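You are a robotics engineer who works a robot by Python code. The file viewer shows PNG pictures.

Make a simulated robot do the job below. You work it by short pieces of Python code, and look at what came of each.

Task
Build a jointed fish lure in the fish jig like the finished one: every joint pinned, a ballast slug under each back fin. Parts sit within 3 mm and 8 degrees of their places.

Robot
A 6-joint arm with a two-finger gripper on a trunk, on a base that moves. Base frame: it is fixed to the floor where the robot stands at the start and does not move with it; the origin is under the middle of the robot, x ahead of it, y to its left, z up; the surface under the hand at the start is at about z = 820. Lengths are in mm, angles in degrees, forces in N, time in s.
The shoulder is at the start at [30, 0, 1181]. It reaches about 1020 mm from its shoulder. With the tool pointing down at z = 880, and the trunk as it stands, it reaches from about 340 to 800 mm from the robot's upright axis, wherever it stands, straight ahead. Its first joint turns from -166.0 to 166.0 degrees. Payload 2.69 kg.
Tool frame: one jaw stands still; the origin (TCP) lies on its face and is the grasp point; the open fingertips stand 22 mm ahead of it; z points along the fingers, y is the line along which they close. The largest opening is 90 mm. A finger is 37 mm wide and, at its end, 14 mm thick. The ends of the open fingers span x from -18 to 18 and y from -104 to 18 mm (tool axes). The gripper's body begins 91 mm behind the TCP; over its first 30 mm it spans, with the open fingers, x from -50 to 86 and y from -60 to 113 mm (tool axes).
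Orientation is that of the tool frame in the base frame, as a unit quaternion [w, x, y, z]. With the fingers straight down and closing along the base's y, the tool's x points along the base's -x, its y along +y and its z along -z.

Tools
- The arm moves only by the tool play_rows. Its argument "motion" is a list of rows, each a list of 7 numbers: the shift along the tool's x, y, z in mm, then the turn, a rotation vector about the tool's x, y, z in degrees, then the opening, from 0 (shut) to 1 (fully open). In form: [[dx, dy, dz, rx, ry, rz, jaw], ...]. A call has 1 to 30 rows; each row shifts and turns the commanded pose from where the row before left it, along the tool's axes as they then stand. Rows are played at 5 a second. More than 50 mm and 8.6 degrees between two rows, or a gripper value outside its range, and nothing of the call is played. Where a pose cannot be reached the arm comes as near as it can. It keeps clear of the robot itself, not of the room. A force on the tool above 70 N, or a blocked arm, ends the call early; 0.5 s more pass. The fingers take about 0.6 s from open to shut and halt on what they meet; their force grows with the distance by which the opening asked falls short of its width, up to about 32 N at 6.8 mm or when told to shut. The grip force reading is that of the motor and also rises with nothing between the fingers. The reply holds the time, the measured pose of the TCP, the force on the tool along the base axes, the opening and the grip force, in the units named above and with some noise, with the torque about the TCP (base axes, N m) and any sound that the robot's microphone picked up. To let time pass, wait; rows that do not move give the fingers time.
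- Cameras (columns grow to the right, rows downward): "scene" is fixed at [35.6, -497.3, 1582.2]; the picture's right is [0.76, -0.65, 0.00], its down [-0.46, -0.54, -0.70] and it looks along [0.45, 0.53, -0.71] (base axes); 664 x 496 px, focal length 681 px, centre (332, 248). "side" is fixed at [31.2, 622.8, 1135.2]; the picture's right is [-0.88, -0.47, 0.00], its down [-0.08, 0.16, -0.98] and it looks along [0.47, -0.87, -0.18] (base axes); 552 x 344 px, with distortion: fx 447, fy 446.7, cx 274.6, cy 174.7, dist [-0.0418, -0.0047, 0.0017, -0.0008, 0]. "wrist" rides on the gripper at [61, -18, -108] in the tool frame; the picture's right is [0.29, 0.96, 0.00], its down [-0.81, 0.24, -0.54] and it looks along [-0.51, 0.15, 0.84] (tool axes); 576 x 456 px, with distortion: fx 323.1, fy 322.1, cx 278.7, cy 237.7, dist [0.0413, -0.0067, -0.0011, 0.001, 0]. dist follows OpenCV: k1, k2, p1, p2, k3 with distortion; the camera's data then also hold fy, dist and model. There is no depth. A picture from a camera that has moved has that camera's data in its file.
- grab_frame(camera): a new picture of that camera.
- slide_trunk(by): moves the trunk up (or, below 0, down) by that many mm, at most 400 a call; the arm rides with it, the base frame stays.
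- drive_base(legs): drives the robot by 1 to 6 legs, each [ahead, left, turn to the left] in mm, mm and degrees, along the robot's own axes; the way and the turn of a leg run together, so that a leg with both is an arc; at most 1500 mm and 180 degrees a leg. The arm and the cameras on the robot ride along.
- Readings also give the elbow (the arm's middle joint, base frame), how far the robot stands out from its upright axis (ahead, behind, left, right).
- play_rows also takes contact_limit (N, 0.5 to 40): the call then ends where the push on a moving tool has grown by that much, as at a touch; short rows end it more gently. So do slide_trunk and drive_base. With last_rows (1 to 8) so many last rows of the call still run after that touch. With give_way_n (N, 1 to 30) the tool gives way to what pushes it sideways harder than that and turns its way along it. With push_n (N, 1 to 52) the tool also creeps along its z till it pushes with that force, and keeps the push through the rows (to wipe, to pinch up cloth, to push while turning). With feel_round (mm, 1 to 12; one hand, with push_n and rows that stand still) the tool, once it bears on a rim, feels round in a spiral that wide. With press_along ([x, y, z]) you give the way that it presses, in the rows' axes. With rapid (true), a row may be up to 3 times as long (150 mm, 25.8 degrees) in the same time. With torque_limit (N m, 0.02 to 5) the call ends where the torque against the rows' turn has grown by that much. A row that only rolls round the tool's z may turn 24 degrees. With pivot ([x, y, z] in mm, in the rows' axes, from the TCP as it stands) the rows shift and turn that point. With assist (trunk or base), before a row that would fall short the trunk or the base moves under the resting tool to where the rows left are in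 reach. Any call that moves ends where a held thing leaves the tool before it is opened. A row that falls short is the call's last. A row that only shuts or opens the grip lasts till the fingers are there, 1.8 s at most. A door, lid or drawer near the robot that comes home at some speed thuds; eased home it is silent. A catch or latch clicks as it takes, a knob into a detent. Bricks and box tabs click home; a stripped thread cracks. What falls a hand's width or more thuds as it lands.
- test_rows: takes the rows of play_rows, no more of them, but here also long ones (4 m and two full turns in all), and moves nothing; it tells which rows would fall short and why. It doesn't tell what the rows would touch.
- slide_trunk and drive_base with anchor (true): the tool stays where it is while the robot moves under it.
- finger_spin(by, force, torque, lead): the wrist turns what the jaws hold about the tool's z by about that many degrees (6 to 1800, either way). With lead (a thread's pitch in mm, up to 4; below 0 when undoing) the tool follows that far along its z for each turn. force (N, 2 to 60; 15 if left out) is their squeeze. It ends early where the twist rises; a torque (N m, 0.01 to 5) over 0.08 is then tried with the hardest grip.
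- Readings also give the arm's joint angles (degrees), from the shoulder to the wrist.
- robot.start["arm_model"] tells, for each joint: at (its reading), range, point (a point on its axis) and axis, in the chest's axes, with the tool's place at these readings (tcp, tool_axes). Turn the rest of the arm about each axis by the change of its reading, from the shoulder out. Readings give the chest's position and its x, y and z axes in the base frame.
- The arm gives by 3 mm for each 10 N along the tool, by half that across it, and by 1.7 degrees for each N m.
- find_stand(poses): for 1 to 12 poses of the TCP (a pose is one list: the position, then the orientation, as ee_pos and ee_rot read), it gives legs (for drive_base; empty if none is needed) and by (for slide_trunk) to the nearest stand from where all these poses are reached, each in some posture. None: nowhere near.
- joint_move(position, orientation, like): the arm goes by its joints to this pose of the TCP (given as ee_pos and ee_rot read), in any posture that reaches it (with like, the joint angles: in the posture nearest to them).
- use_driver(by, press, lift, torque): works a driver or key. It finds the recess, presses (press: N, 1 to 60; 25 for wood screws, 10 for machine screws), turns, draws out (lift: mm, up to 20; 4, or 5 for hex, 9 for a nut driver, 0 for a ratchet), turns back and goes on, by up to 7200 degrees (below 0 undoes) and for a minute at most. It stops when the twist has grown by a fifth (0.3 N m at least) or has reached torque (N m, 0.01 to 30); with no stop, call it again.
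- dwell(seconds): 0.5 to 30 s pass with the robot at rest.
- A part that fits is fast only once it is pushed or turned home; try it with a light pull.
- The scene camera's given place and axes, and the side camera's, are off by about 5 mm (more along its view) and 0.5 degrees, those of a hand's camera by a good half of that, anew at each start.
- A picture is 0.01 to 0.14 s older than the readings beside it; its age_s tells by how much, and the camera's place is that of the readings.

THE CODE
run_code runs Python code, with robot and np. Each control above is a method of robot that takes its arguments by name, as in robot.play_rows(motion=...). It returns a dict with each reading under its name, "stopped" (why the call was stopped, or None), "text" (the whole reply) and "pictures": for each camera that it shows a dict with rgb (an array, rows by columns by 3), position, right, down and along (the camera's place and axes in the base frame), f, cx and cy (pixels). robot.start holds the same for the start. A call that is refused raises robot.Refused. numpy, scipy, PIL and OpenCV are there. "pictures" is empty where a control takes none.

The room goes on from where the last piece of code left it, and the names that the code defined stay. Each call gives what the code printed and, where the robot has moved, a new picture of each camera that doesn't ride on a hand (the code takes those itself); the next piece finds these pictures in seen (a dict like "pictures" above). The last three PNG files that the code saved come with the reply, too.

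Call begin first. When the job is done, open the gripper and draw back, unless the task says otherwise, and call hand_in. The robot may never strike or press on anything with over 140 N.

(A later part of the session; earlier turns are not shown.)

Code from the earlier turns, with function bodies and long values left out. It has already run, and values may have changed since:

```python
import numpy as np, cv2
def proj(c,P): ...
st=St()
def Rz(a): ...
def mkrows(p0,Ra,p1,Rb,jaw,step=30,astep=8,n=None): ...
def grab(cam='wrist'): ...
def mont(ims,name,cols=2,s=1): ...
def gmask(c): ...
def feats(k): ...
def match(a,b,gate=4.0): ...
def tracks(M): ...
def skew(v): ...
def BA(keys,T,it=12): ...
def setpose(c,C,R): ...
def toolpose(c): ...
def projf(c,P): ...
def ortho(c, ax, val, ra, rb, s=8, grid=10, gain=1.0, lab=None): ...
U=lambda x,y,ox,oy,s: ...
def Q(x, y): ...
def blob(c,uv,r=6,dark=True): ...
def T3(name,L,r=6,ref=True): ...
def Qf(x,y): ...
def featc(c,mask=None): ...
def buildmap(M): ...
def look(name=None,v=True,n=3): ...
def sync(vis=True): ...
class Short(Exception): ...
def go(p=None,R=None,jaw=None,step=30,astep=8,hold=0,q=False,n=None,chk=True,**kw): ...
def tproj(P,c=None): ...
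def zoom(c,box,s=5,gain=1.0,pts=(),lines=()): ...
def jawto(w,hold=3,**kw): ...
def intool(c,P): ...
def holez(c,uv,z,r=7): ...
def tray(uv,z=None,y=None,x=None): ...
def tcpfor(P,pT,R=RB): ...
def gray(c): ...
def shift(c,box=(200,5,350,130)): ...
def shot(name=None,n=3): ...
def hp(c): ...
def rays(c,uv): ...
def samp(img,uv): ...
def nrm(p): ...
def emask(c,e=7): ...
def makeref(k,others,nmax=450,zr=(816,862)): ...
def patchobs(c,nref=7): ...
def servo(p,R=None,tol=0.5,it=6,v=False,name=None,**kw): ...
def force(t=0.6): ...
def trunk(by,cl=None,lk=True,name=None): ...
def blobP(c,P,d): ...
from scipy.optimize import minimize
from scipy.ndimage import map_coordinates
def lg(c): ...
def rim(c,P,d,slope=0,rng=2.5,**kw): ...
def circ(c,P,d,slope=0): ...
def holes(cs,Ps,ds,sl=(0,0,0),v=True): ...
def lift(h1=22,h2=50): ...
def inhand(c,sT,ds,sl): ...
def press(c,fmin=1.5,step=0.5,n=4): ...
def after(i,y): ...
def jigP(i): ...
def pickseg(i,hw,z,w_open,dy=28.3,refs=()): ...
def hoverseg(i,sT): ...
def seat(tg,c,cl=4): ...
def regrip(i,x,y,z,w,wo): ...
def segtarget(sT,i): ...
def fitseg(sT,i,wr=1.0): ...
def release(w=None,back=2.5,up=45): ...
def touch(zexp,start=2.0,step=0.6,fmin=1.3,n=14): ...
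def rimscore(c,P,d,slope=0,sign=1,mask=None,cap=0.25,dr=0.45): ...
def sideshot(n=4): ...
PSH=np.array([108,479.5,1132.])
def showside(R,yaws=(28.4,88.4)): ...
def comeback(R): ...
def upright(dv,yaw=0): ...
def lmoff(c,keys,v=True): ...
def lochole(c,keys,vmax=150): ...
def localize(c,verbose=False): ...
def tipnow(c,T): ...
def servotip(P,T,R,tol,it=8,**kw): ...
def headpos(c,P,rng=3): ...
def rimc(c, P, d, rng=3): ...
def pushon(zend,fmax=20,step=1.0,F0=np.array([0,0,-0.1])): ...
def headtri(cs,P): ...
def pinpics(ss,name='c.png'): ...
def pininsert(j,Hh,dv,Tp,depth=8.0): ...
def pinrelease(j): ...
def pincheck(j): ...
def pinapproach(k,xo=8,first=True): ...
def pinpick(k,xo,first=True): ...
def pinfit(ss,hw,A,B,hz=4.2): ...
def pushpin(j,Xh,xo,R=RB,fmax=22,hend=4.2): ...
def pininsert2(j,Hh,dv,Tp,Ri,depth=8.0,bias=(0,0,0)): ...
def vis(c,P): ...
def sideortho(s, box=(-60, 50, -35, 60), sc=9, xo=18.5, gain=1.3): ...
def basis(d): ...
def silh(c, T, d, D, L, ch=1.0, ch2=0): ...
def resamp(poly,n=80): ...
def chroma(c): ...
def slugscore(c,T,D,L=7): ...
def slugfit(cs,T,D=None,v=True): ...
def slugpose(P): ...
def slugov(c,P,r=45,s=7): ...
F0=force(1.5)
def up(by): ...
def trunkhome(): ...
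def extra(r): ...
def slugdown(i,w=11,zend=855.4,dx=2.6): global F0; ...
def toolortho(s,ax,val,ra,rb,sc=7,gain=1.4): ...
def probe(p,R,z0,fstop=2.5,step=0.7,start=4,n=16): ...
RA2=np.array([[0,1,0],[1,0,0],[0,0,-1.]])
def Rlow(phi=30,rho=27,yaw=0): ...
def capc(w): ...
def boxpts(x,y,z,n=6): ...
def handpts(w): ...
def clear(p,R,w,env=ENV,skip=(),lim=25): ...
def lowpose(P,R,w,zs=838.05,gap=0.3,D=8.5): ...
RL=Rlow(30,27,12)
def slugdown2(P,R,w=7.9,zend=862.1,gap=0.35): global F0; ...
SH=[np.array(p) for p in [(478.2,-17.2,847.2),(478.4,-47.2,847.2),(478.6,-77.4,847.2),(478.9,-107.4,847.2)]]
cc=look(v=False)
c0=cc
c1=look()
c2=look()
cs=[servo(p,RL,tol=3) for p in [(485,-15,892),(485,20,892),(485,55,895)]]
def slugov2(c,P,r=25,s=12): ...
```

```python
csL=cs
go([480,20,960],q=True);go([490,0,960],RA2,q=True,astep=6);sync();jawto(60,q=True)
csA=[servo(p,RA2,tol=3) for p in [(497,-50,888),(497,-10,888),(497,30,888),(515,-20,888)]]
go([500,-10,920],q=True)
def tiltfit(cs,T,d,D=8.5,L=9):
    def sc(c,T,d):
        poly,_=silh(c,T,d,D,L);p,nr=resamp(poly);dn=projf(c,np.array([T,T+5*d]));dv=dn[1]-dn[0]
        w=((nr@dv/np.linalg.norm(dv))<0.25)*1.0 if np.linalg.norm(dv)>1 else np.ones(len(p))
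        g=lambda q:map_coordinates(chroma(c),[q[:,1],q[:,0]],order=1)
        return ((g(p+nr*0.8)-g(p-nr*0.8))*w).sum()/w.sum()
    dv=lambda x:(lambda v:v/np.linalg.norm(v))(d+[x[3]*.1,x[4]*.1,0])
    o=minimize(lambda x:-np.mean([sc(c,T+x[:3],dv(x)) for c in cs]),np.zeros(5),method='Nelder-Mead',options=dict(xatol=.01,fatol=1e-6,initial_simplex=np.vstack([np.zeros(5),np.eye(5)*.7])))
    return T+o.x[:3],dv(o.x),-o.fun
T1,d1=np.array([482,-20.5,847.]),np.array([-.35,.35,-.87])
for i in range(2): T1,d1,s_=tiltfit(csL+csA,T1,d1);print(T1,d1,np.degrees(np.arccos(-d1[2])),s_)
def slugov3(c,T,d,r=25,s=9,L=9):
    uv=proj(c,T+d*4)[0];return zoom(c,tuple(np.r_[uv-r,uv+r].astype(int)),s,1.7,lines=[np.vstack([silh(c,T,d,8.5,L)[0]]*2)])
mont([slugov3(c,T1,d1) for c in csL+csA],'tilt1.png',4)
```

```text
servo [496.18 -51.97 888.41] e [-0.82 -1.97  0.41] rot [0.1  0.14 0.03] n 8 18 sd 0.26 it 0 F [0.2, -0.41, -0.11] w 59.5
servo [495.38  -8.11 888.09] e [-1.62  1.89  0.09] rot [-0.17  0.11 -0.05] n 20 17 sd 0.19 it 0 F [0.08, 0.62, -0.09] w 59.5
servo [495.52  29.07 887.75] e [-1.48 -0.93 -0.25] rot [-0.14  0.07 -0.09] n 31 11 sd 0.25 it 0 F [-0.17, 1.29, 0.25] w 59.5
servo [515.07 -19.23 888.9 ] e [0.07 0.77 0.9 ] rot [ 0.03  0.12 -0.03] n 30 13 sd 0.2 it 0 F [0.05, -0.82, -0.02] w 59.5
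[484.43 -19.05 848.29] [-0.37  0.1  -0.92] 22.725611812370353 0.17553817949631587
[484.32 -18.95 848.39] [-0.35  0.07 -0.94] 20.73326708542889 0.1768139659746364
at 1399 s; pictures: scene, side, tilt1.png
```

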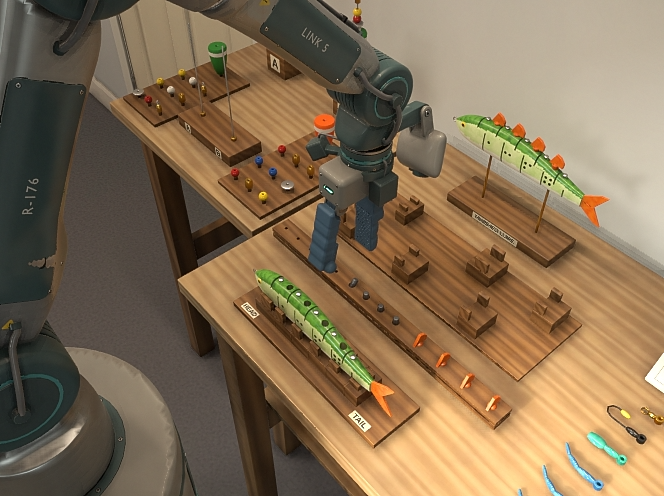

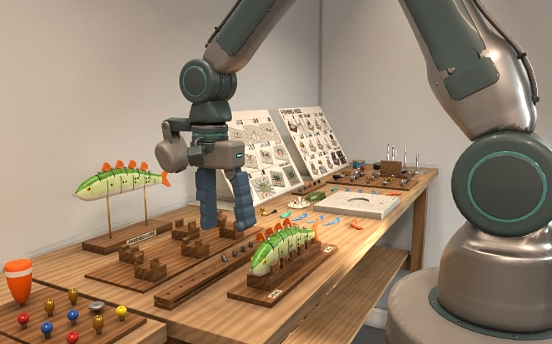

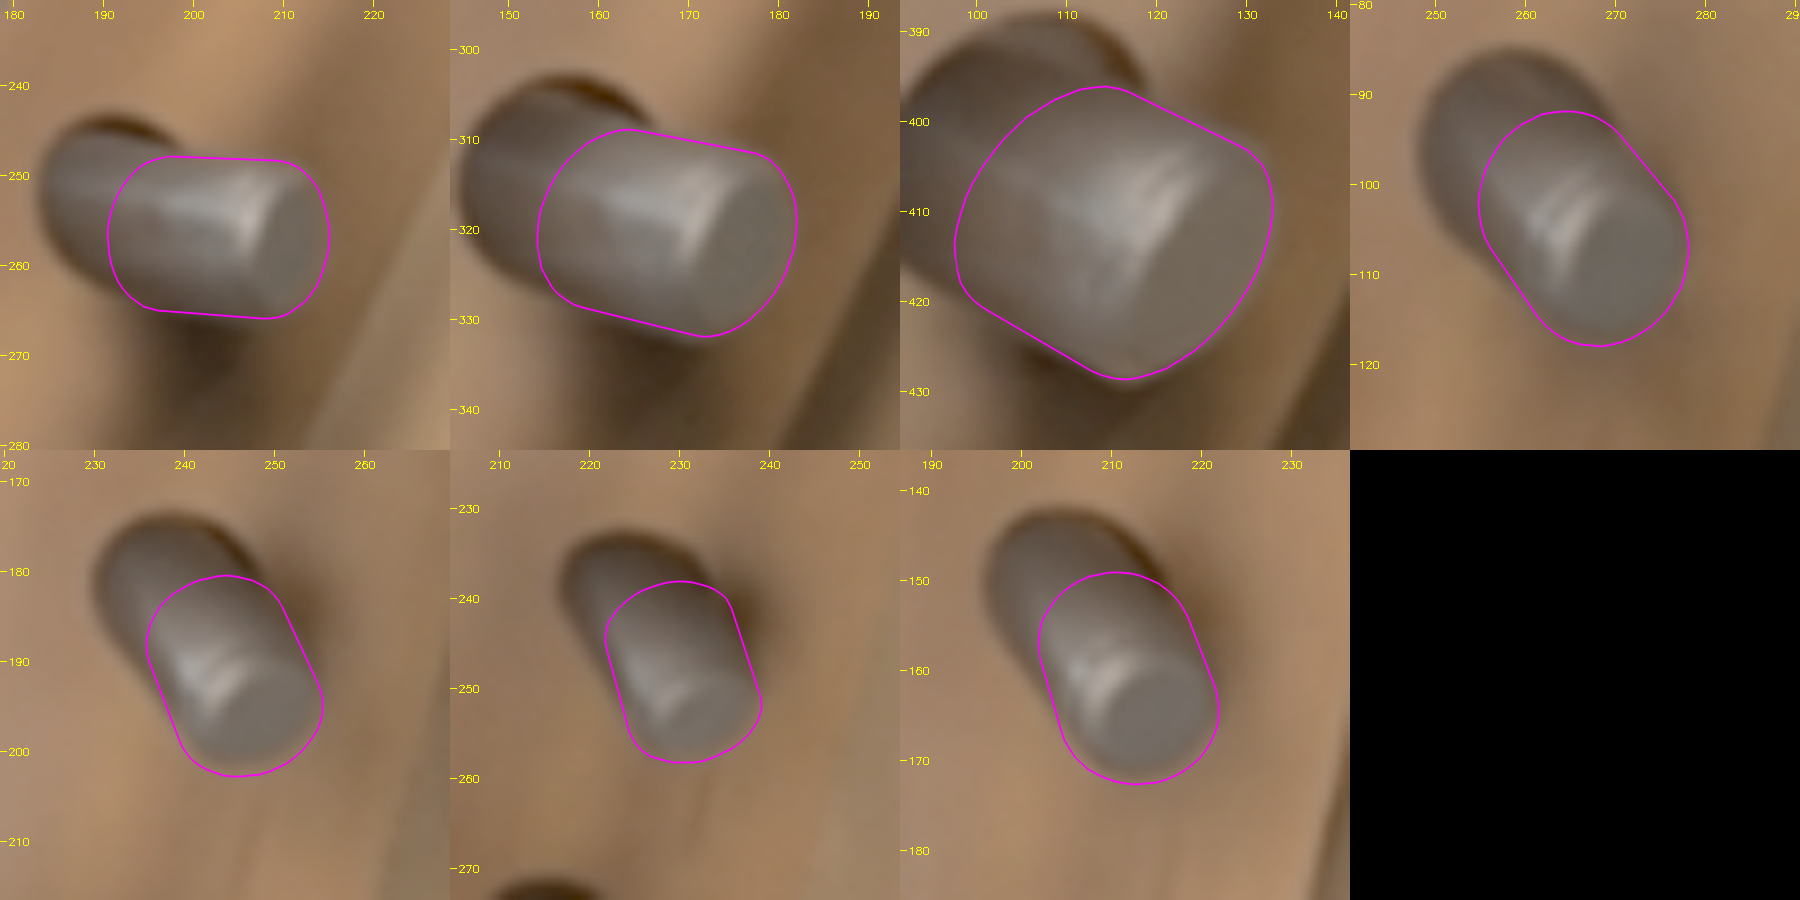

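```python
Rn=Rz(-17)@RA2;u=Rn[:,1];Hc=np.array([478.5,-17.2,0])
jawto(30,q=True)
p=Hc+u*13+[0,0,862.0];print(clear(p,Rn,30,skip=('slugs',),lim=12))
go(p+[0,0,30],Rn,q=True);c=servo(p+[0,0,14],Rn,tol=0.8);F0=force(1.0)
for i in range(4): up(-3 if i<3 else -2.5)
c=servo(p,Rn,tol=0.8,contact_limit=3);log=[c]
for dist in (10,8.5,7.2,6.0,5.0):
    go(Hc+u*dist+[0,0,862.0],n=4,hold=2,q=True,contact_limit=3);F=force(0.5)-F0;c=look(v=False);log.append(c);print(dist,(c['tcp']-Hc)@u,c['tcp'][2],F,st.last['stopped'])
    if np.linalg.norm(F)>2: break
mont([slugov(c,SH[0],r=35,s=7) for c in log],'nudge1.png',3)
```

```text
[('fixed', 'strip', 2.0), ('fixedback', 'strip', 10.0)]
servo [490.93 -21.4  875.27] e [-0.01 -0.39 -0.73] rot [0.11 0.31 0.28] n 6 9 sd 0.29 it 0 F [-0.13, 0.27, -0.44] w 29.5
servo [490.74 -20.96 861.21] e [-0.19  0.04 -0.79] rot [0.08 0.32 0.33] n 7 7 sd 0.33 it 0 F [-0.22, 0.0, 0.02] w 29.5
10 10.374615906737152 862.3956647571439 [ 0.09 -0.25 -0.12] None
8.5 9.878697879662202 861.3765316137684 [0.13 0.07 0.  ] None
7.2 8.392697154968626 862.094652979341 [-0.15 -0.25  0.1 ] None
6.0 6.4207790895522345 861.9759360994681 [ 0.38 -0.57 -0.07] None
5.0 5.486113457355041 862.5104795466407 [-0.14  0.14  0.22] None
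at 1417 s; pictures: scene, side, nudge1.png
```

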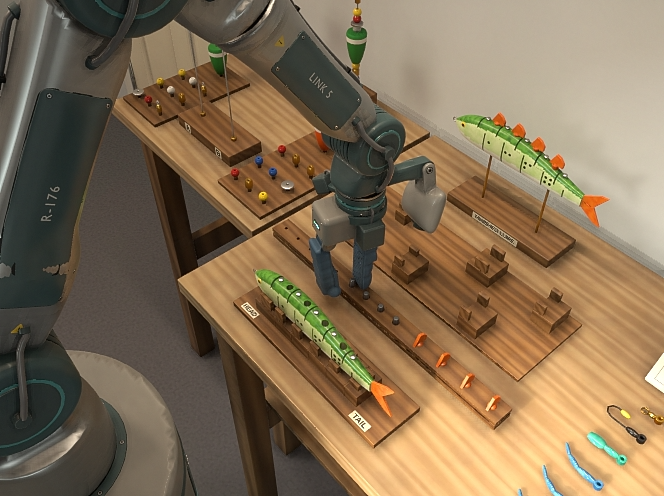

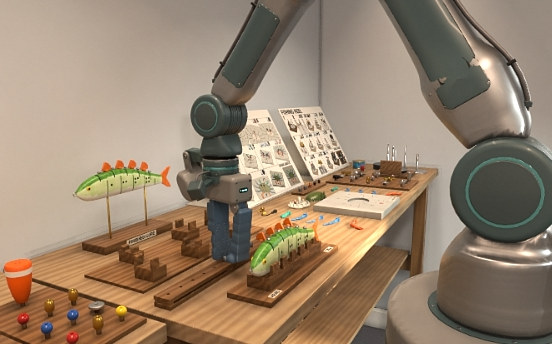

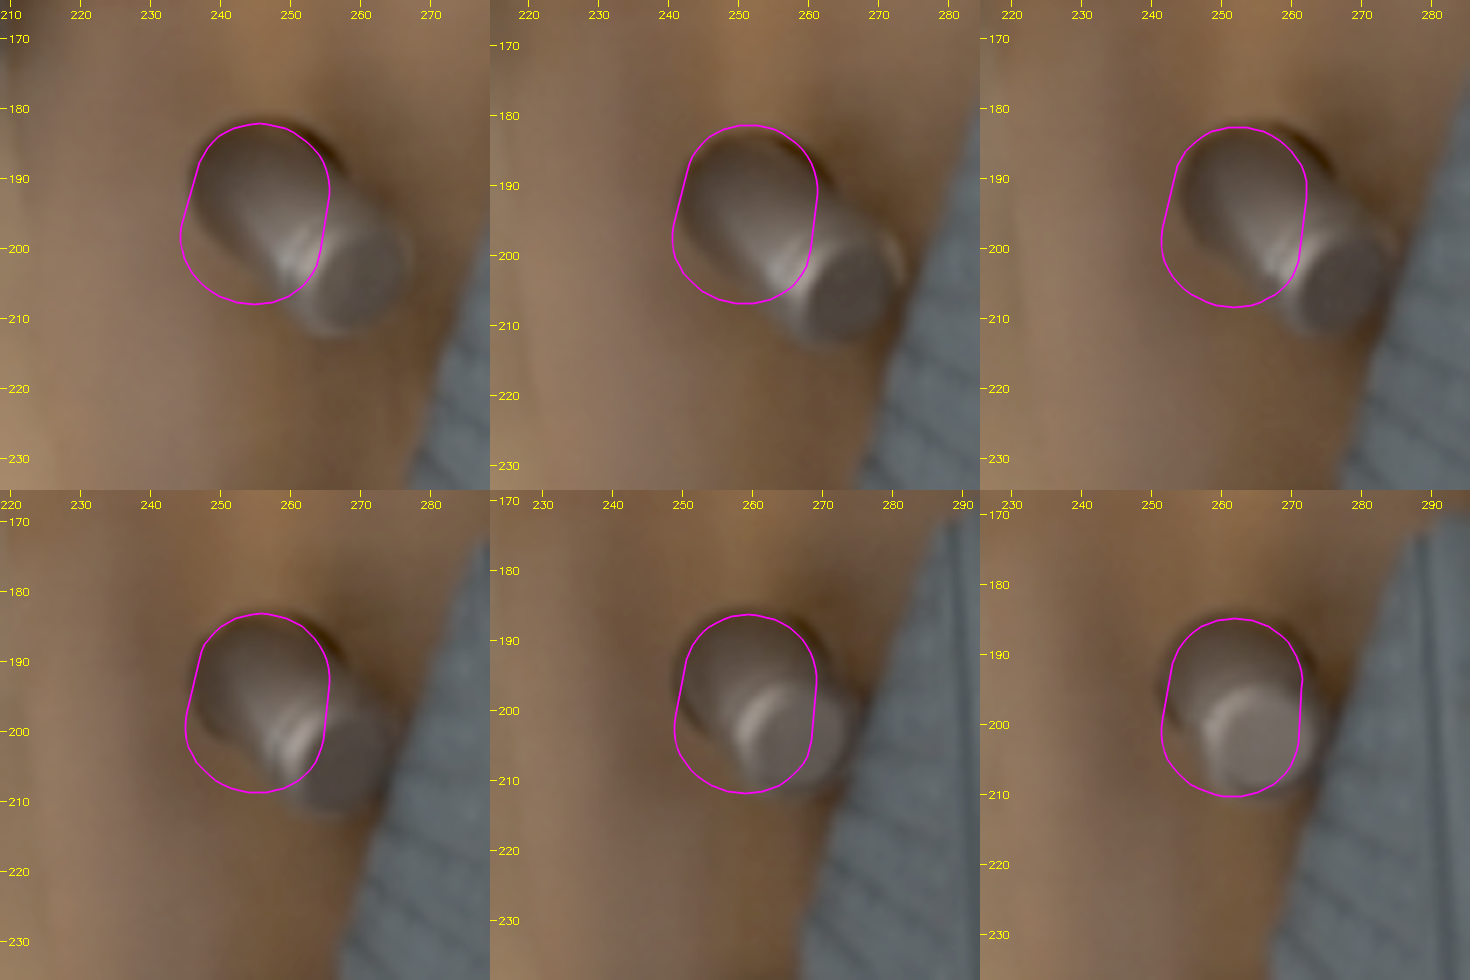

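```python
go(Hc+u*3.9+[0,0,862.0],n=4,hold=2,q=True,contact_limit=2);F=force(0.5)-F0;c=look(v=False);print((c['tcp']-Hc)@u,F);ims=[slugov(c,SH[0],r=30,s=8)]
go(Hc+u*10+[0,0,862.0],n=4,hold=2,q=True);c=look(v=False);ims.append(slugov(c,SH[0],r=30,s=8))
go(st.cp+[0,0,30],q=True);trunkhome()
go([485,0,960],RA2,q=True);RL=Rlow(27,20,15);go([485,0,950],RL,q=True,astep=6);sync();jawto(35,q=True)
cs=[servo(p,RL,tol=3) for p in [(485,-15,892),(485,20,892),(485,55,895)]]
ims+=[slugov2(c,SH[0],r=30,s=8) for c in cs]+[slugov2(cs[0],SH[1],r=30,s=8)]
mont(ims,'nudge2.png',3)
for i in (0,1):
  for phi,rho,yaw in [(27,20,10),(27,20,15),(27,20,20),(25,18,15),(25,18,22)]:
    R=Rlow(phi,rho,yaw);t,rp,hc=lowpose(SH[i],R,7.4);t[2]+=0.2-hc;print(i,phi,rho,yaw,t,'sphere h',round(7.2-hc,2),clear(t,R,10,skip=('slugs',),lim=12))
```

```text
4.945392032812631 [-0.12 -0.61  0.28]
servo [484.87 -14.61 891.47] e [-0.13  0.39 -0.53] rot [ 0.26 -0.04  0.1 ] n 160 154 sd 0.15 it 0 F [-0.07, -0.27, -0.71] w 34.8
servo [485.32  19.93 892.83] e [ 0.32 -0.07  0.83] rot [0.15 0.   0.14] n 160 173 sd 0.16 it 0 F [-0.15, 0.5, 0.5] w 34.8
servo [485.48  55.7  895.06] e [0.48 0.7  0.06] rot [0.12 0.08 0.17] n 139 203 sd 0.17 it 0 F [-0.07, 0.54, 0.06] w 34.8
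0 27 20 10 [475.62 -16.09 862.54] sphere h 8.24 [('fixed', 'strip', 0.2), ('fixedback', 'strip', 6.9), ('moving', 'strip', 2.2), ('blob', 'cradlewall', 4.1)]
0 27 20 15 [475.53 -16.32 862.54] sphere h 8.24 [('fixed', 'strip', 0.2), ('fixedback', 'strip', 6.9), ('moving', 'strip', 2.2), ('blob', 'cradlewall', 4.1)]
0 27 20 20 [475.46 -16.56 862.54] sphere h 8.24 [('fixed', 'strip', 0.2), ('fixedback', 'strip', 6.9), ('moving', 'strip', 2.2), ('blob', 'cradlewall', 4.1)]
0 25 18 15 [476.17 -16.59 862.45] sphere h 8.44 [('fixed', 'strip', 0.2), ('fixedback', 'strip', 6.4), ('moving', 'strip', 2.6), ('box', 'fins', 9.7), ('blob', 'cradlewall', -1.2)]
0 25 18 22 [476.11 -16.84 862.45] sphere h 8.44 [('fixed', 'strip', 0.2), ('fixedback', 'strip', 6.4), ('moving', 'strip', 2.6), ('box', 'cradleblk', 12.0), ('blob', 'cradlewall', -1.2)]
1 27 20 10 [475.82 -46.09 862.54] sphere h 8.24 [('fixed', 'strip', 0.2), ('fixedback', 'strip', 6.9), ('moving', 'strip', 2.2), ('box', 'fins', 0.9), ('blob', 'cradlewall', 4.1)]
1 27 20 15 [475.73 -46.32 862.54] sphere h 8.24 [('fixed', 'strip', 0.2), ('fixedback', 'strip', 6.9), ('moving', 'strip', 2.2), ('box', 'fins', 0.9), ('blob', 'cradlewall', 4.1)]
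1 27 20 20 [475.66 -46.56 862.54] sphere h 8.24 [('fixed', 'strip', 0.2), ('fixedback', 'strip', 6.9), ('moving', 'strip', 2.2), ('motor', 'fins', 9.8), ('box', 'fins', 4.8), ('blob', 'cradlewall', 4.1)]
1 25 18 15 [476.37 -46.59 862.45] sphere h 8.44 [('fixed', 'strip', 0.2), ('fixedback', 'strip', 6.4), ('moving', 'strip', 2.6), ('motor', 'fins', 11.4), ('box', 'fins', -2.1), ('blob', 'cradlewall', -1.2)]
1 25 18 22 [476.31 -46.84 862.45] sphere h 8.44 [('fixed', 'strip', 0.2), ('fixedback', 'strip', 6.4), ('moving', 'strip', 2.6), ('motor', 'fins', 6.3), ('box', 'fins', 8.0), ('box', 'cradleblk', 11.9), ('blob', 'cradlewall', -1.2)]
at 1429 s; pictures: scene, side, nudge2.png
```

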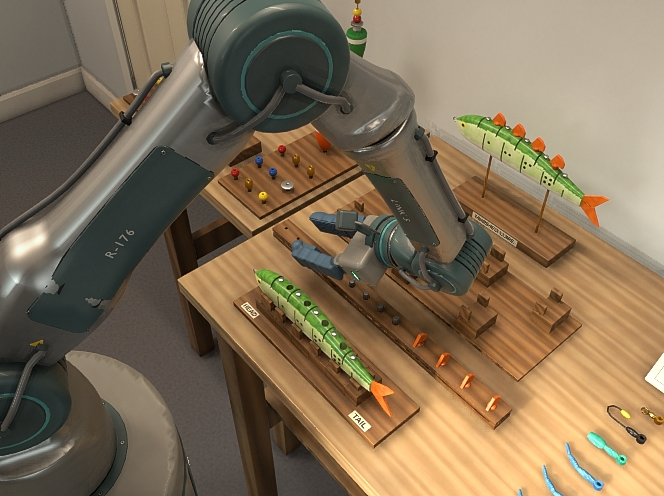

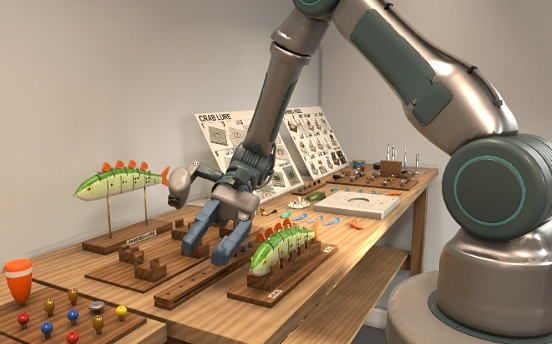

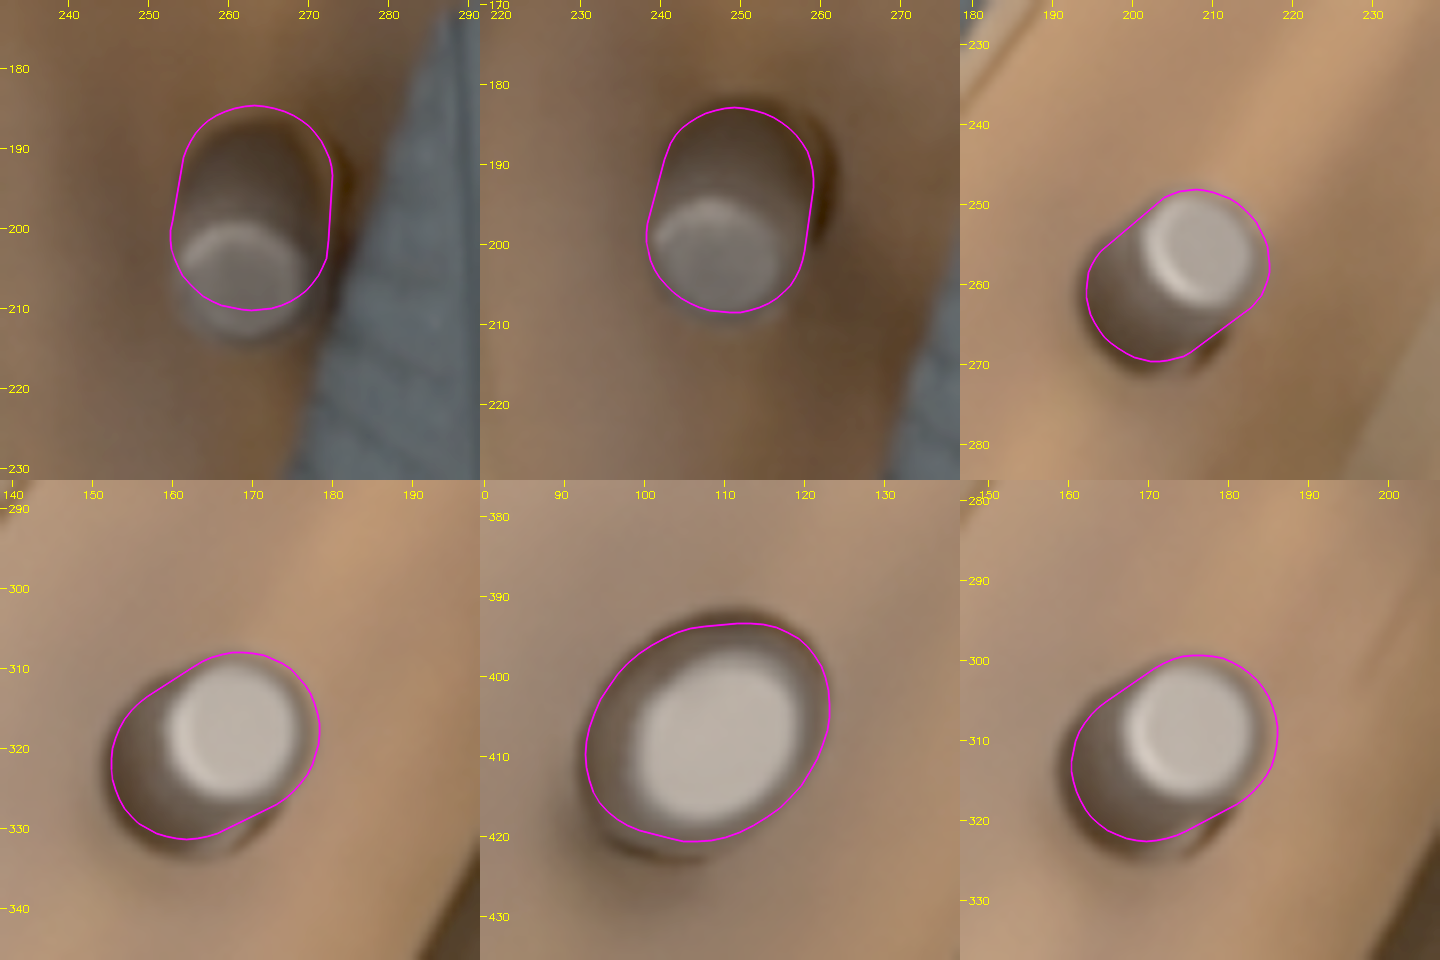

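```python
def lowpose2(P,R,back=1.2,gapf=0.25,W=18.5,zs=838.05,D=8.5):
    nh=R[:,1].copy();nh[2]=0;nh/=np.linalg.norm(nh);fh=np.array([-nh[1],nh[0],0]);fh*=np.sign(fh@R[:,2])
    z=zs-(R@[-W,0.2,22])[2];P0=np.array([P[0],P[1],zs])
    rimp=P0+nh*D/2+[0,0,8.2]
    S=capc(7.2)+[-11.5,0,0]
    # unknown a (along nh), b (along fh)
    b=-back-(R@S)@fh;t=np.array([P[0],P[1],z])+fh*b
    a=((R.T@(rimp-t))[1]-(0.2-gapf))/(R[:,1]@nh);t=t+nh*a
    for w in np.arange(12,3,-0.05):
        C=t+R@(capc(w)+[-11.5,0,0])-P0;r=np.hypot(C[0],C[1])
        if np.hypot(r-D/2,max(C[2]-8.2,0))<7: break
    return t,dict(rim=(R.T@(rimp-t)).round(2),wc=round(w,2),hs=round(C[2],2))
def slugdown2(P,R,w=9.7,**kw):
    global F0
    t,info=lowpose2(P,R,**kw);print('target',t,info,clear(t,R,w,skip=('slugs',),lim=8));zend=t[2]
    go([st.cp[0],st.cp[1],max(st.cp[2],t[2]+22)],q=True);jawto(w+6,hold=2,q=True);jawto(w,q=True);go(t+[0,0,22],R,q=True)
    c=servo(t+[0,0,12.5],R,tol=(0.4,0.5,0.9),contact_limit=4,it=8)
    F0=force(1.5);z=np.mean([c['tcp'][2],look(v=False)['tcp'][2]]);log=[c]
    while z>zend-1.6:
        step=2.5 if z>zend+4 else (1.2 if z>zend+1.8 else 0.5);up(-step);z-=step;F=force(0.6)-F0;c=look(v=False);log.append(c)
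        print('  cmd',round(z,2),c['tcp']-t,F,st.last['gripper_width'])
        if np.linalg.norm(F)>1.4: break
    return log
def hz(c,P=None,box=(215,205,295,285),s=8): return zoom(c,box,s,1.8,lines=[np.vstack([silh(c,P,[0,0,-1],8.5,9)[0]]*2)] if P is not None else [])
SH[0]=np.array([477.85,-17.2,847.2])
log=slugdown2(SH[0],RL)
mont([hz(c,SH[0]) for c in (log[0],log[-3],log[-1])],'low7.png',3)
```

```text
target [476.07 -17.27 862.86] {'rim': array([-15.91,  -0.05,   7.66]), 'wc': np.float64(7.65), 'hs': np.float64(8.44)} [('fixed', 'strip', 0.5), ('fixedback', 'strip', 7.2), ('moving', 'strip', 2.4), ('blob', 'cradlewall', 4.4)]
servo [475.67 -17.55 875.32] e [-0.4  -0.28 -0.04] rot [0.25 0.18 0.11] n 116 125 sd 0.16 it 3 F [0.33, 0.18, 0.27] w 9.2
  cmd 872.85 [-1.    0.01 10.28] [ 0.15 -0.24  0.15] 9.2
  cmd 870.35 [-0.75 -0.04  7.77] [-0.16 -0.23 -0.4 ] 9.2
  cmd 867.85 [-0.73 -0.3   5.5 ] [-0.11  0.04 -0.41] 9.2
  cmd 865.35 [-0.67 -0.18  3.37] [-0.06 -0.26  0.03] 9.2
  cmd 864.15 [-0.68 -0.31  2.1 ] [ 0.37 -0.16  0.13] 9.2
  cmd 863.65 [-0.97 -0.28  1.06] [ 0.21  0.09 -0.15] 9.2
  cmd 863.15 [-1.06 -0.1   1.14] [ 0.34  0.14 -0.17] 9.2
  cmd 862.65 [-0.67 -0.02  0.36] [0.36 0.01 0.  ] 9.2
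  cmd 862.15 [-0.63 -0.14  0.51] [ 0.07 -0.02 -0.01] 9.2
  cmd 861.65 [-0.37 -0.13 -0.68] [-0.35  0.43  1.04] 9.2
  cmd 861.15 [-0.52 -0.24 -0.41] [0.05 0.69 1.61] 9.2
at 1451 s; pictures: scene, side, low7.png
```

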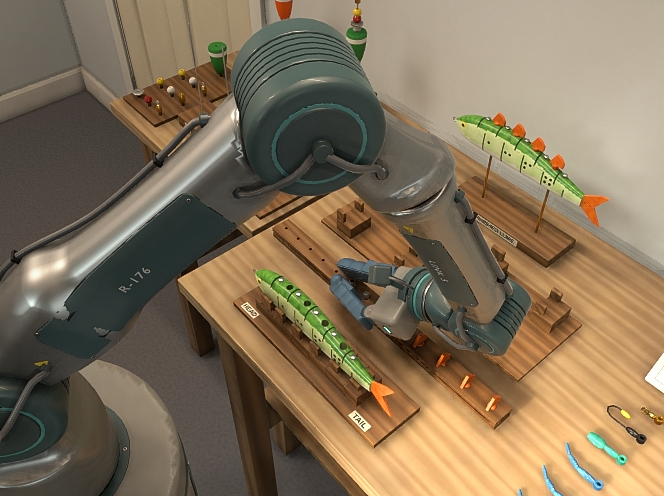

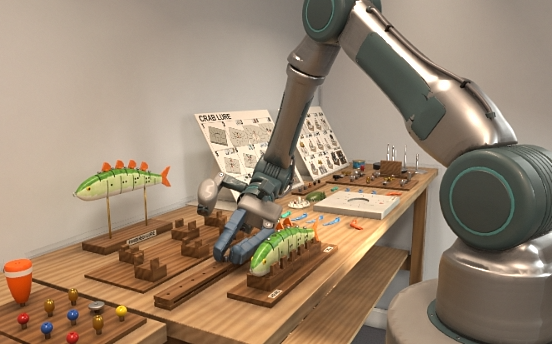

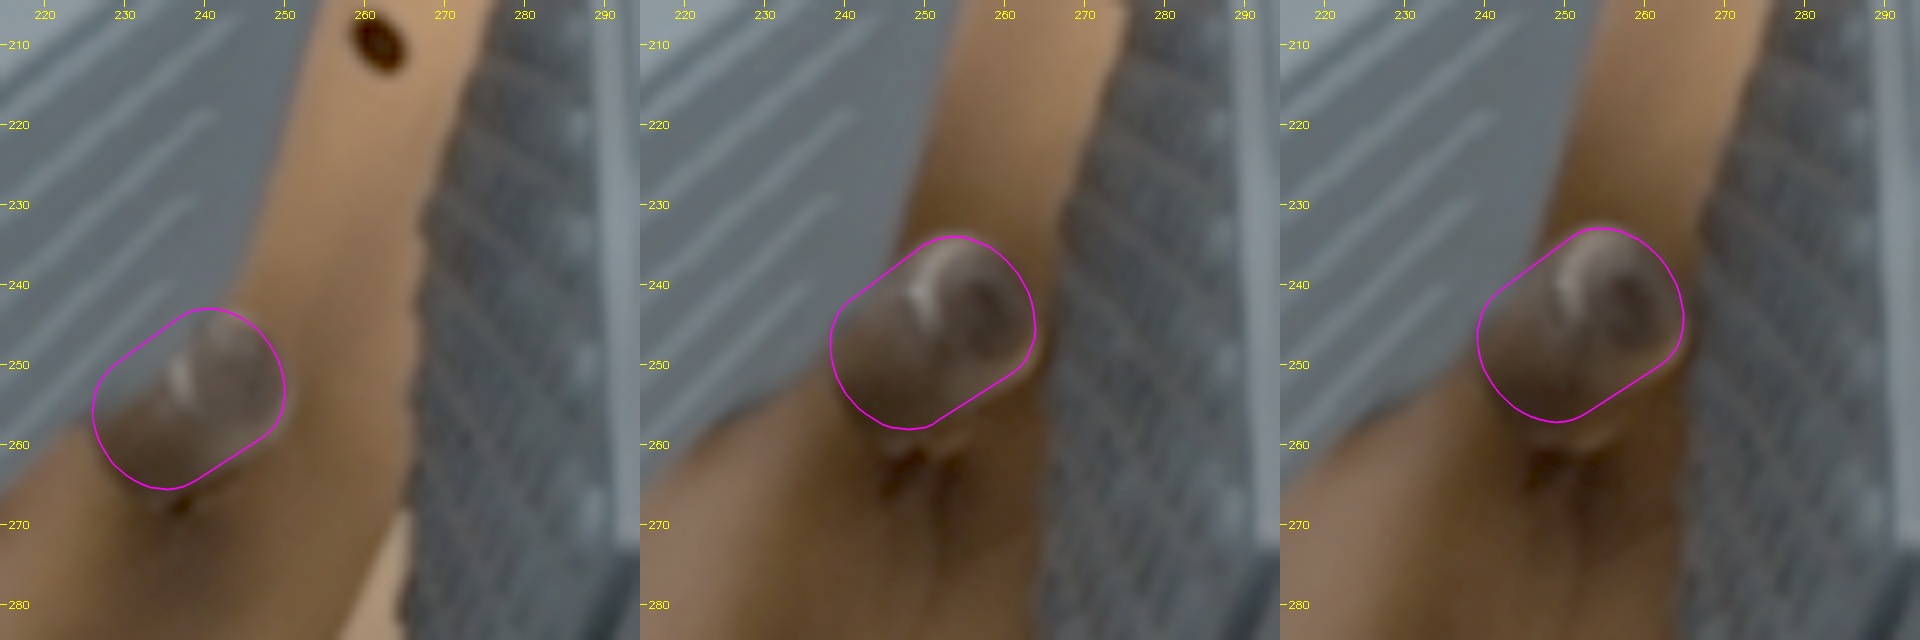

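```python
ca=log[-1]
jawto(6.1,hold=5,q=True);F=force(1.0)-F0;cb=look(v=False);print(cb['tcp'],F,st.last['wrist_torque'],st.last['gripper_width'],st.last['grip_force'])
F=force(3.0)-F0;cc=look(v=False);print(cc['tcp'],F,st.last['wrist_torque'],st.last['gripper_width'],st.last['grip_force'])
mont([hz(c,SH[0],box=(215,170,295,285),s=7) for c in (ca,cb,cc)],'low8.png',3)
```

```text
[475.22 -17.4  862.24] [ 1.28 -0.49 -0.18] [-0.04, -0.02, -0.02] 6.3 22.5
[475.36 -17.51 862.18] [ 0.12 -0.01  0.09] [-0.04, -0.01, 0.02] 6.3 23.2
at 1457 s; pictures: scene, side, low8.png
```

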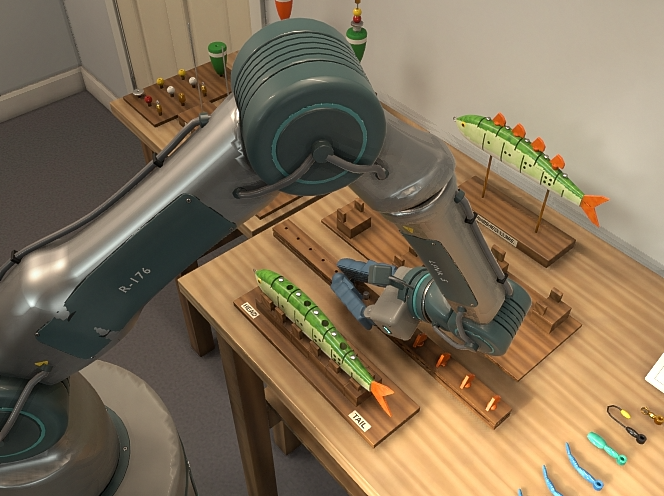

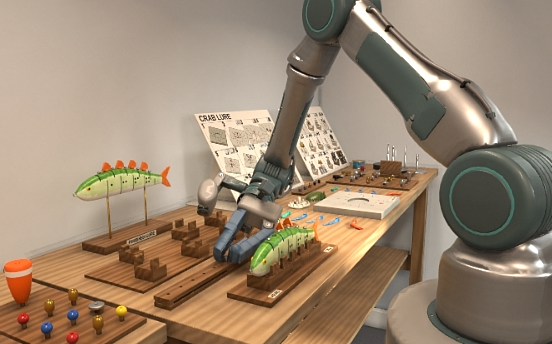

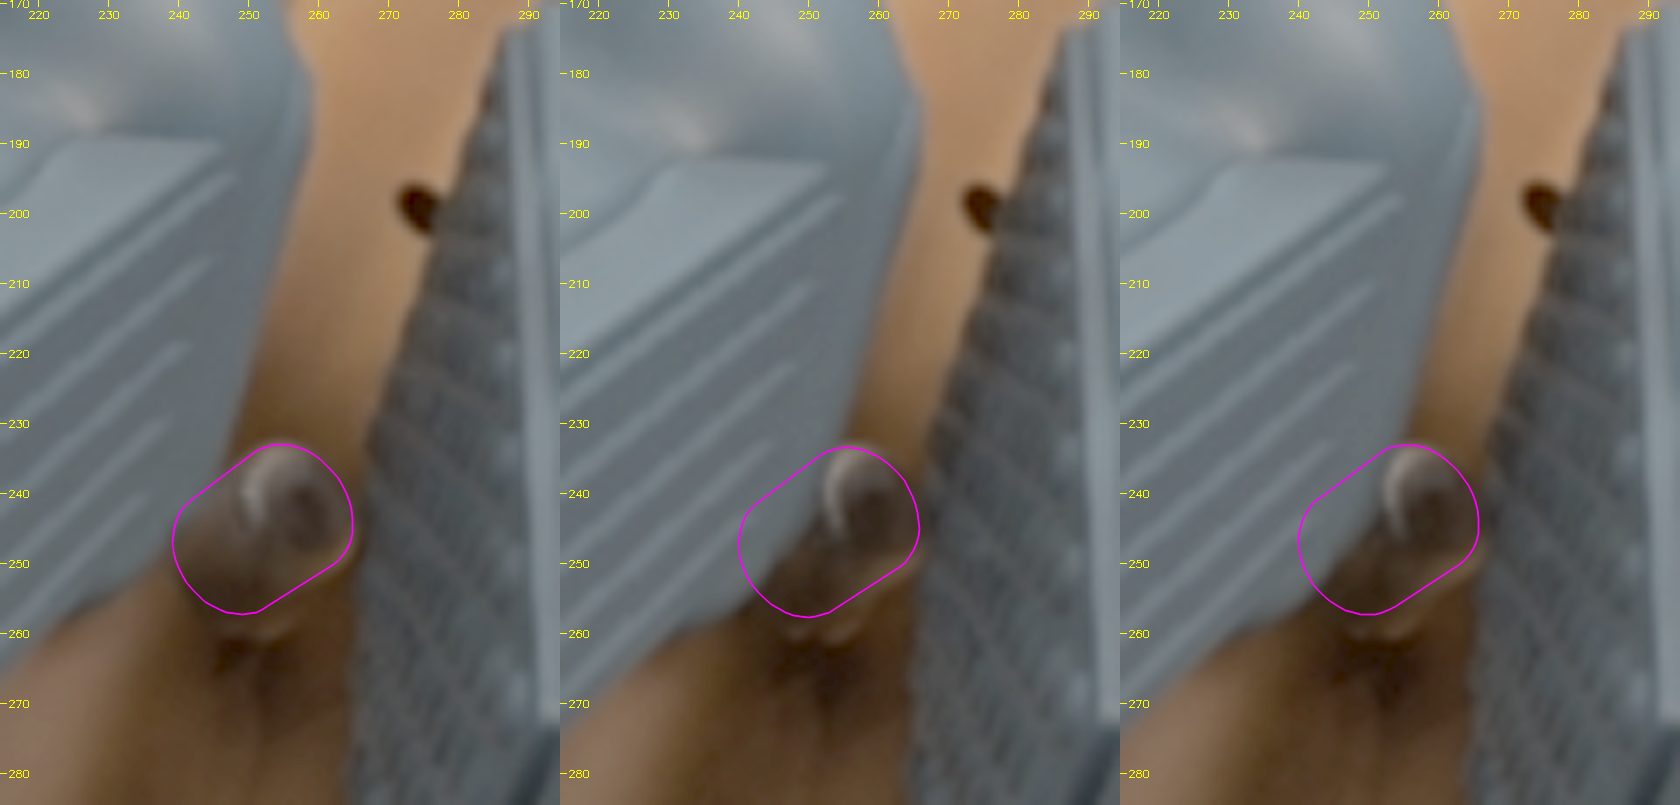

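```python
log=[cc]
for step in [1.0,1.0,1.0,1.0]:
    up(step);F=force(0.8)-F0;c=look(v=False);log.append(c)
    print(c['tcp'],F,st.last['gripper_width'],st.last['grip_force'],extra(st.last))
    if np.linalg.norm(F)>2.5: break
F=force(8)-F0;c=look(v=False);log.append(c);print(c['tcp'],F,st.last['gripper_width'],st.last['grip_force'],extra(st.last))
mont([hz(c,SH[0],box=(225,215,285,275),s=8) for c in log],'low9.png',3)
```

```text
[475.48 -17.55 862.02] [ 0.1  -0.07  0.19] 6.3 22.8 []
[475.35 -17.31 863.6 ] [ 1.45 -0.64 -0.5 ] 6.3 22.4 []
[475.36 -17.28 864.45] [ 0.23  0.01 -0.51] 6.3 22.6 []
[475.44 -17.64 865.2 ] [ 0.3  -0.12 -0.52] 6.3 22.8 []
[475.49 -17.73 865.18] [-0.05 -0.07 -0.3 ] 6.3 22.2 []
at 1470 s; pictures: scene, side, low9.png
```

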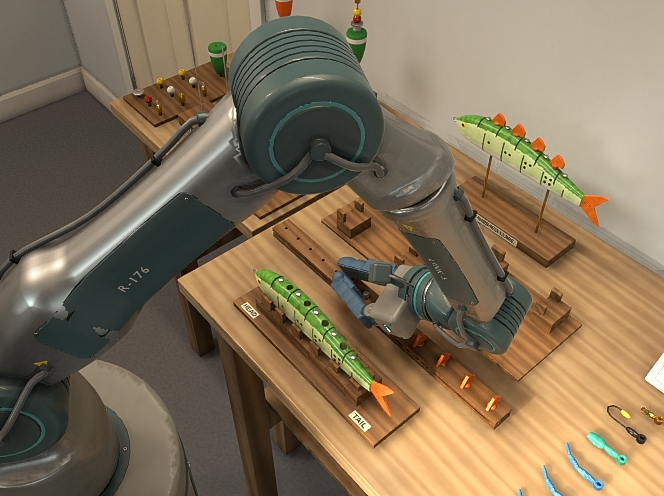

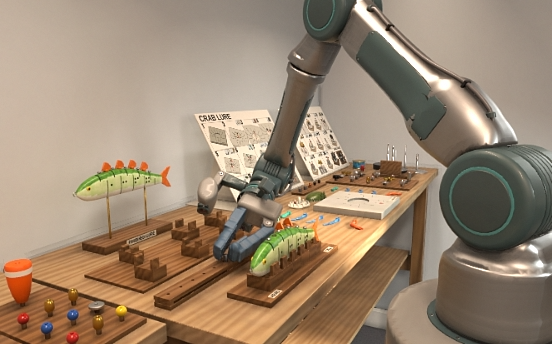

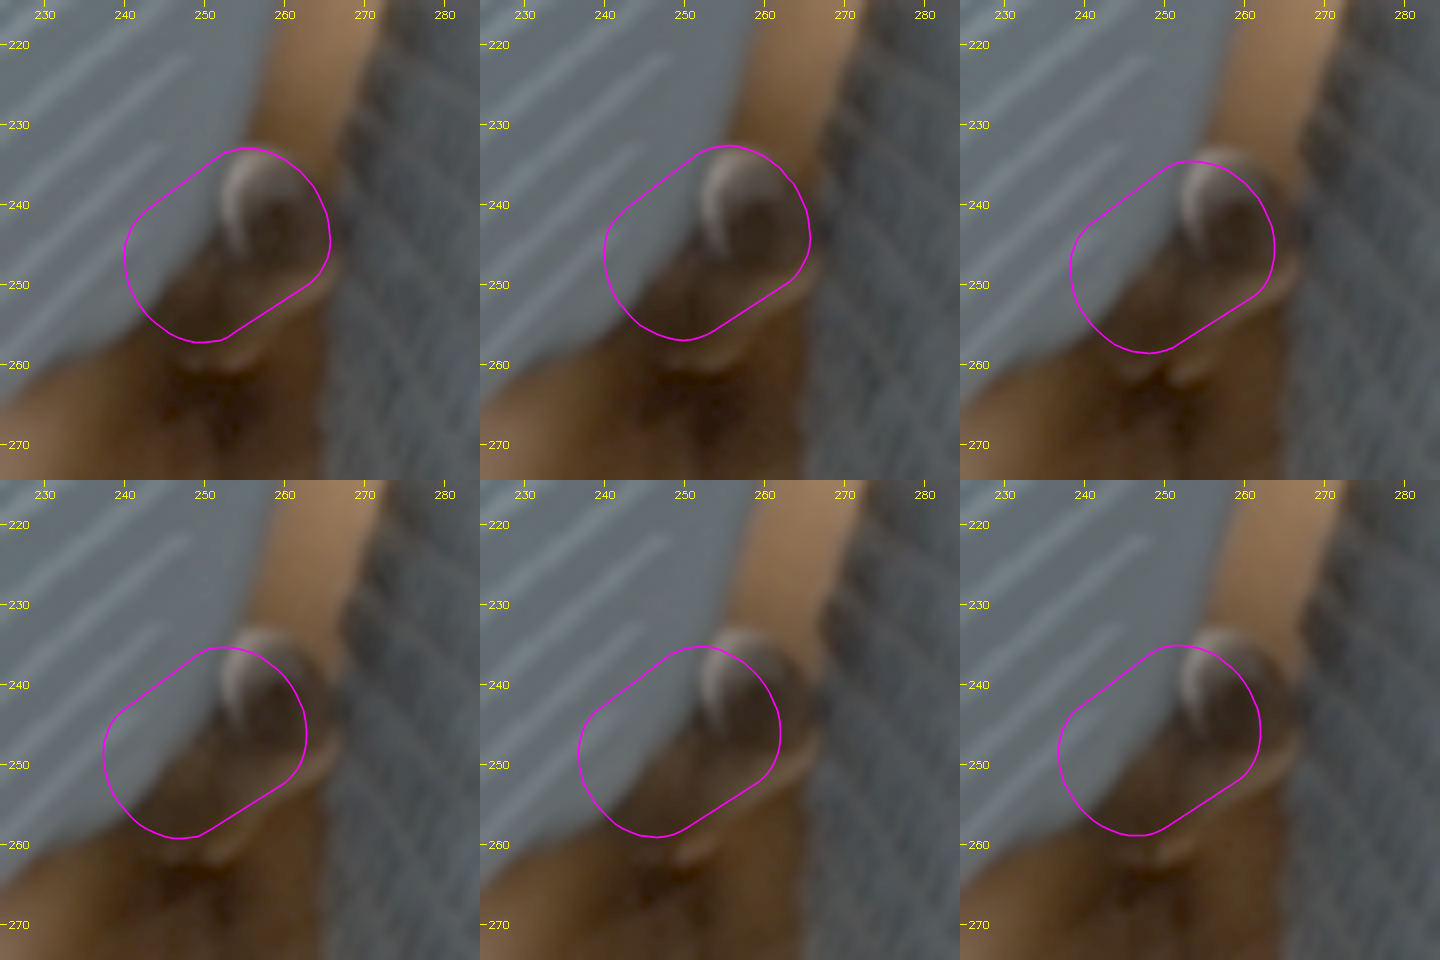

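```python
for step in [1.5,1.5,2,3,6]:
    up(step);F=force(0.5)-F0;c=look(v=False);log.append(c)
    print(c['tcp'],F,st.last['gripper_width'],st.last['grip_force'],extra(st.last))
F=force(5)-F0;c=look(v=False);log.append(c)
up(25);c=look(v=False);log.append(c);print(st.last['gripper_width'],st.last['grip_force'])
mont([hz(c,None,box=(215,215,285,285),s=7) for c in log[-6:]],'low10.png',3)
def testpath(W):
    p,R=st.cp,st.cR;rows=[]
    for q,Q in W:
        q=np.array(q,float);rows+=mkrows(p,R,q,Q,st.jaw,150,30,None);p,R=q,Q
    print(len(rows),robot.test_rows(motion=rows)['text'])
PS4=PSH+[0,0,22]
testpath([((475,-17,1000),RL),((400,150,1110),RL),((290,300,1150),RL),((190,430,1154),Rz(23)@RL),(PS4,Rz(23)@RL),(PS4,Rz(83)@RL)])
```

```text
[475.54 -17.73 866.94] [ 0.1  -0.14 -0.39] 6.3 22.4 []
[475.41 -17.69 868.74] [ 0.05 -0.26 -0.15] 6.3 22.4 []
[475.44 -16.42 870.73] [-0.02  0.06 -0.53] 6.3 22.8 []
[475.92 -16.76 873.58] [-0.09 -0.04 -0.38] 6.3 22.6 []
[475.45 -16.86 879.55] [-0.04 -0.16 -0.28] 6.3 22.5 []
6.3 22.7
10 every row is in reach
at 1482 s; pictures: scene, side, low10.png
```

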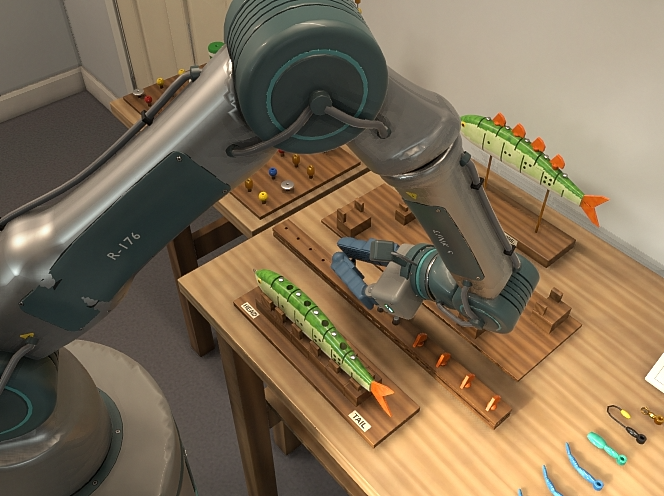

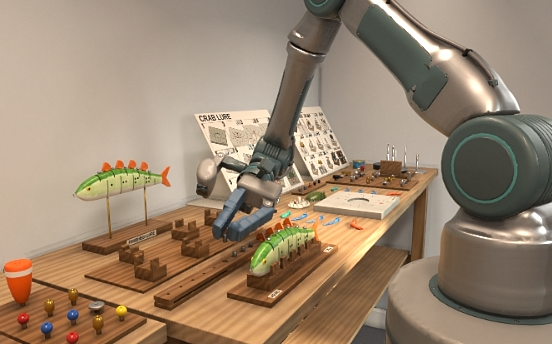

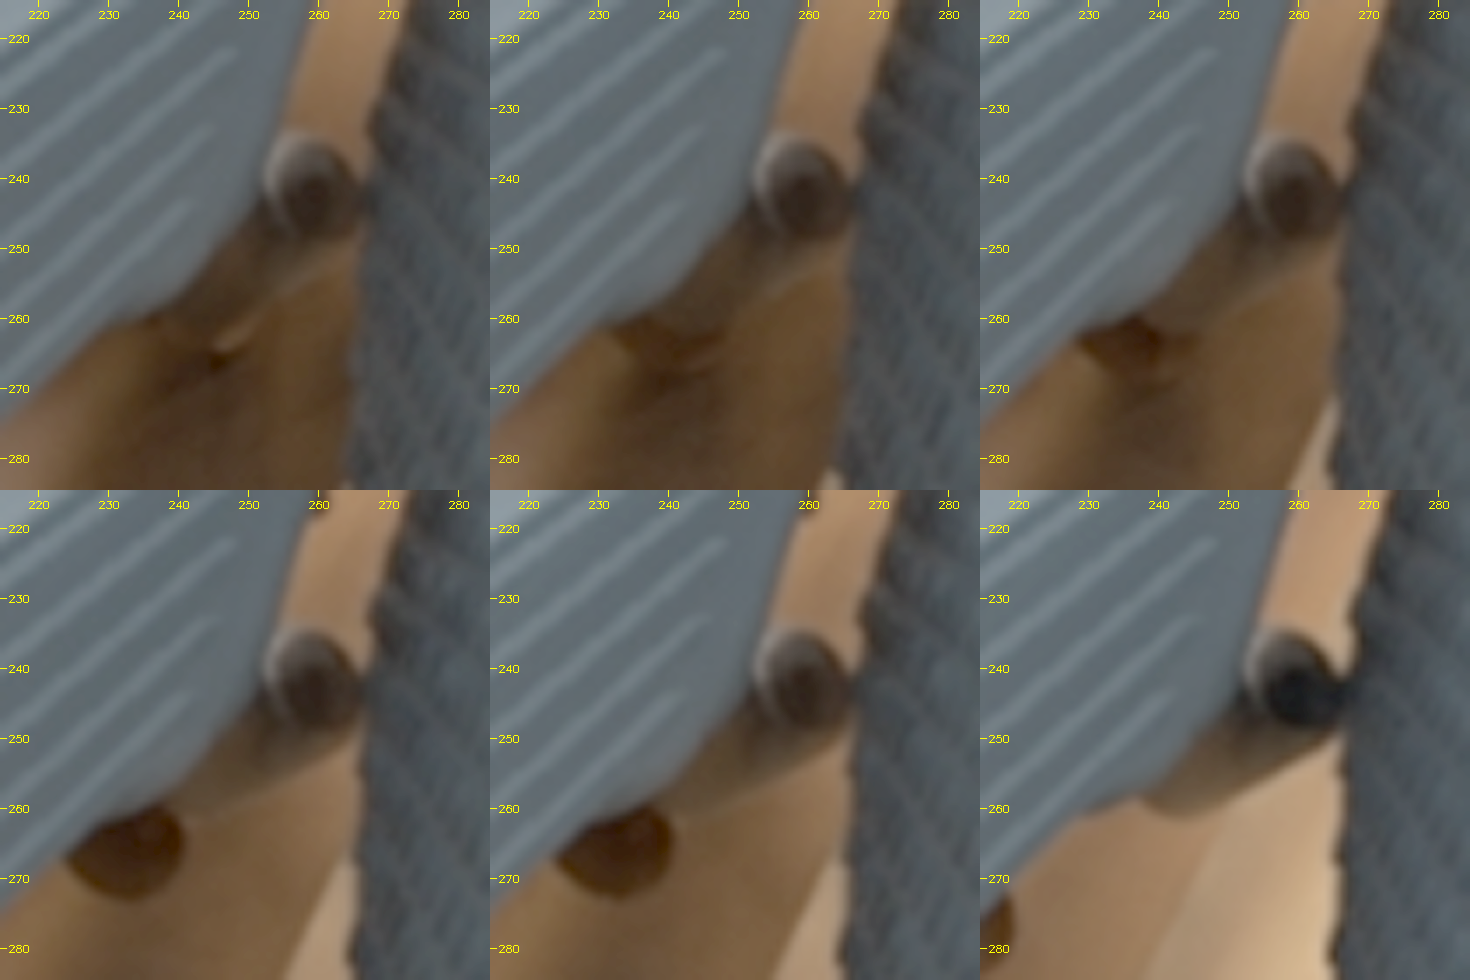

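```python
def showlow(R,yaws=(23,83)):
    go([st.cp[0],st.cp[1],1000],q=True,step=20);trunkhome();go([400,150,1110],q=True,step=25);go([290,300,1150],q=True,step=25);go([190,430,1154],Rz(yaws[0])@R,q=True,step=25,astep=6)
    out=[]
    for a in yaws:
        go(PS4,Rz(a)@R,hold=3,q=True,step=20,astep=6);out.append(sideshot())
    print(st.last['joint angles'],st.last['gripper_width'],st.last['grip_force'])
    return out
ss=showlow(RL)
def sz(s,T,r=45,sc=9,lines=()):
    uv=proj(s,s['tcp']+s['tR']@T)[0];return zoom(s,tuple(np.r_[uv-r,uv+r].astype(int)),sc,1.5,lines=lines)
g=RL.T@[0,0,-1];Tt=np.array([-14,-3.5,7.]);print(g)
mont([sz(s,Tt+g*7) for s in ss],'ss1.png',2)
mont([hz(s['wr'],None,box=(215,215,285,285),s=9) for s in ss],'ss1w.png',2)
```

```text
[-57.9, 23.5, 0.0, 91.3, 53.8, 103.7, 31.5] 6.3 22.5
[-0.84 -0.34  0.43]
at 1497 s; pictures: scene, side, ss1.png, ss1w.png
```

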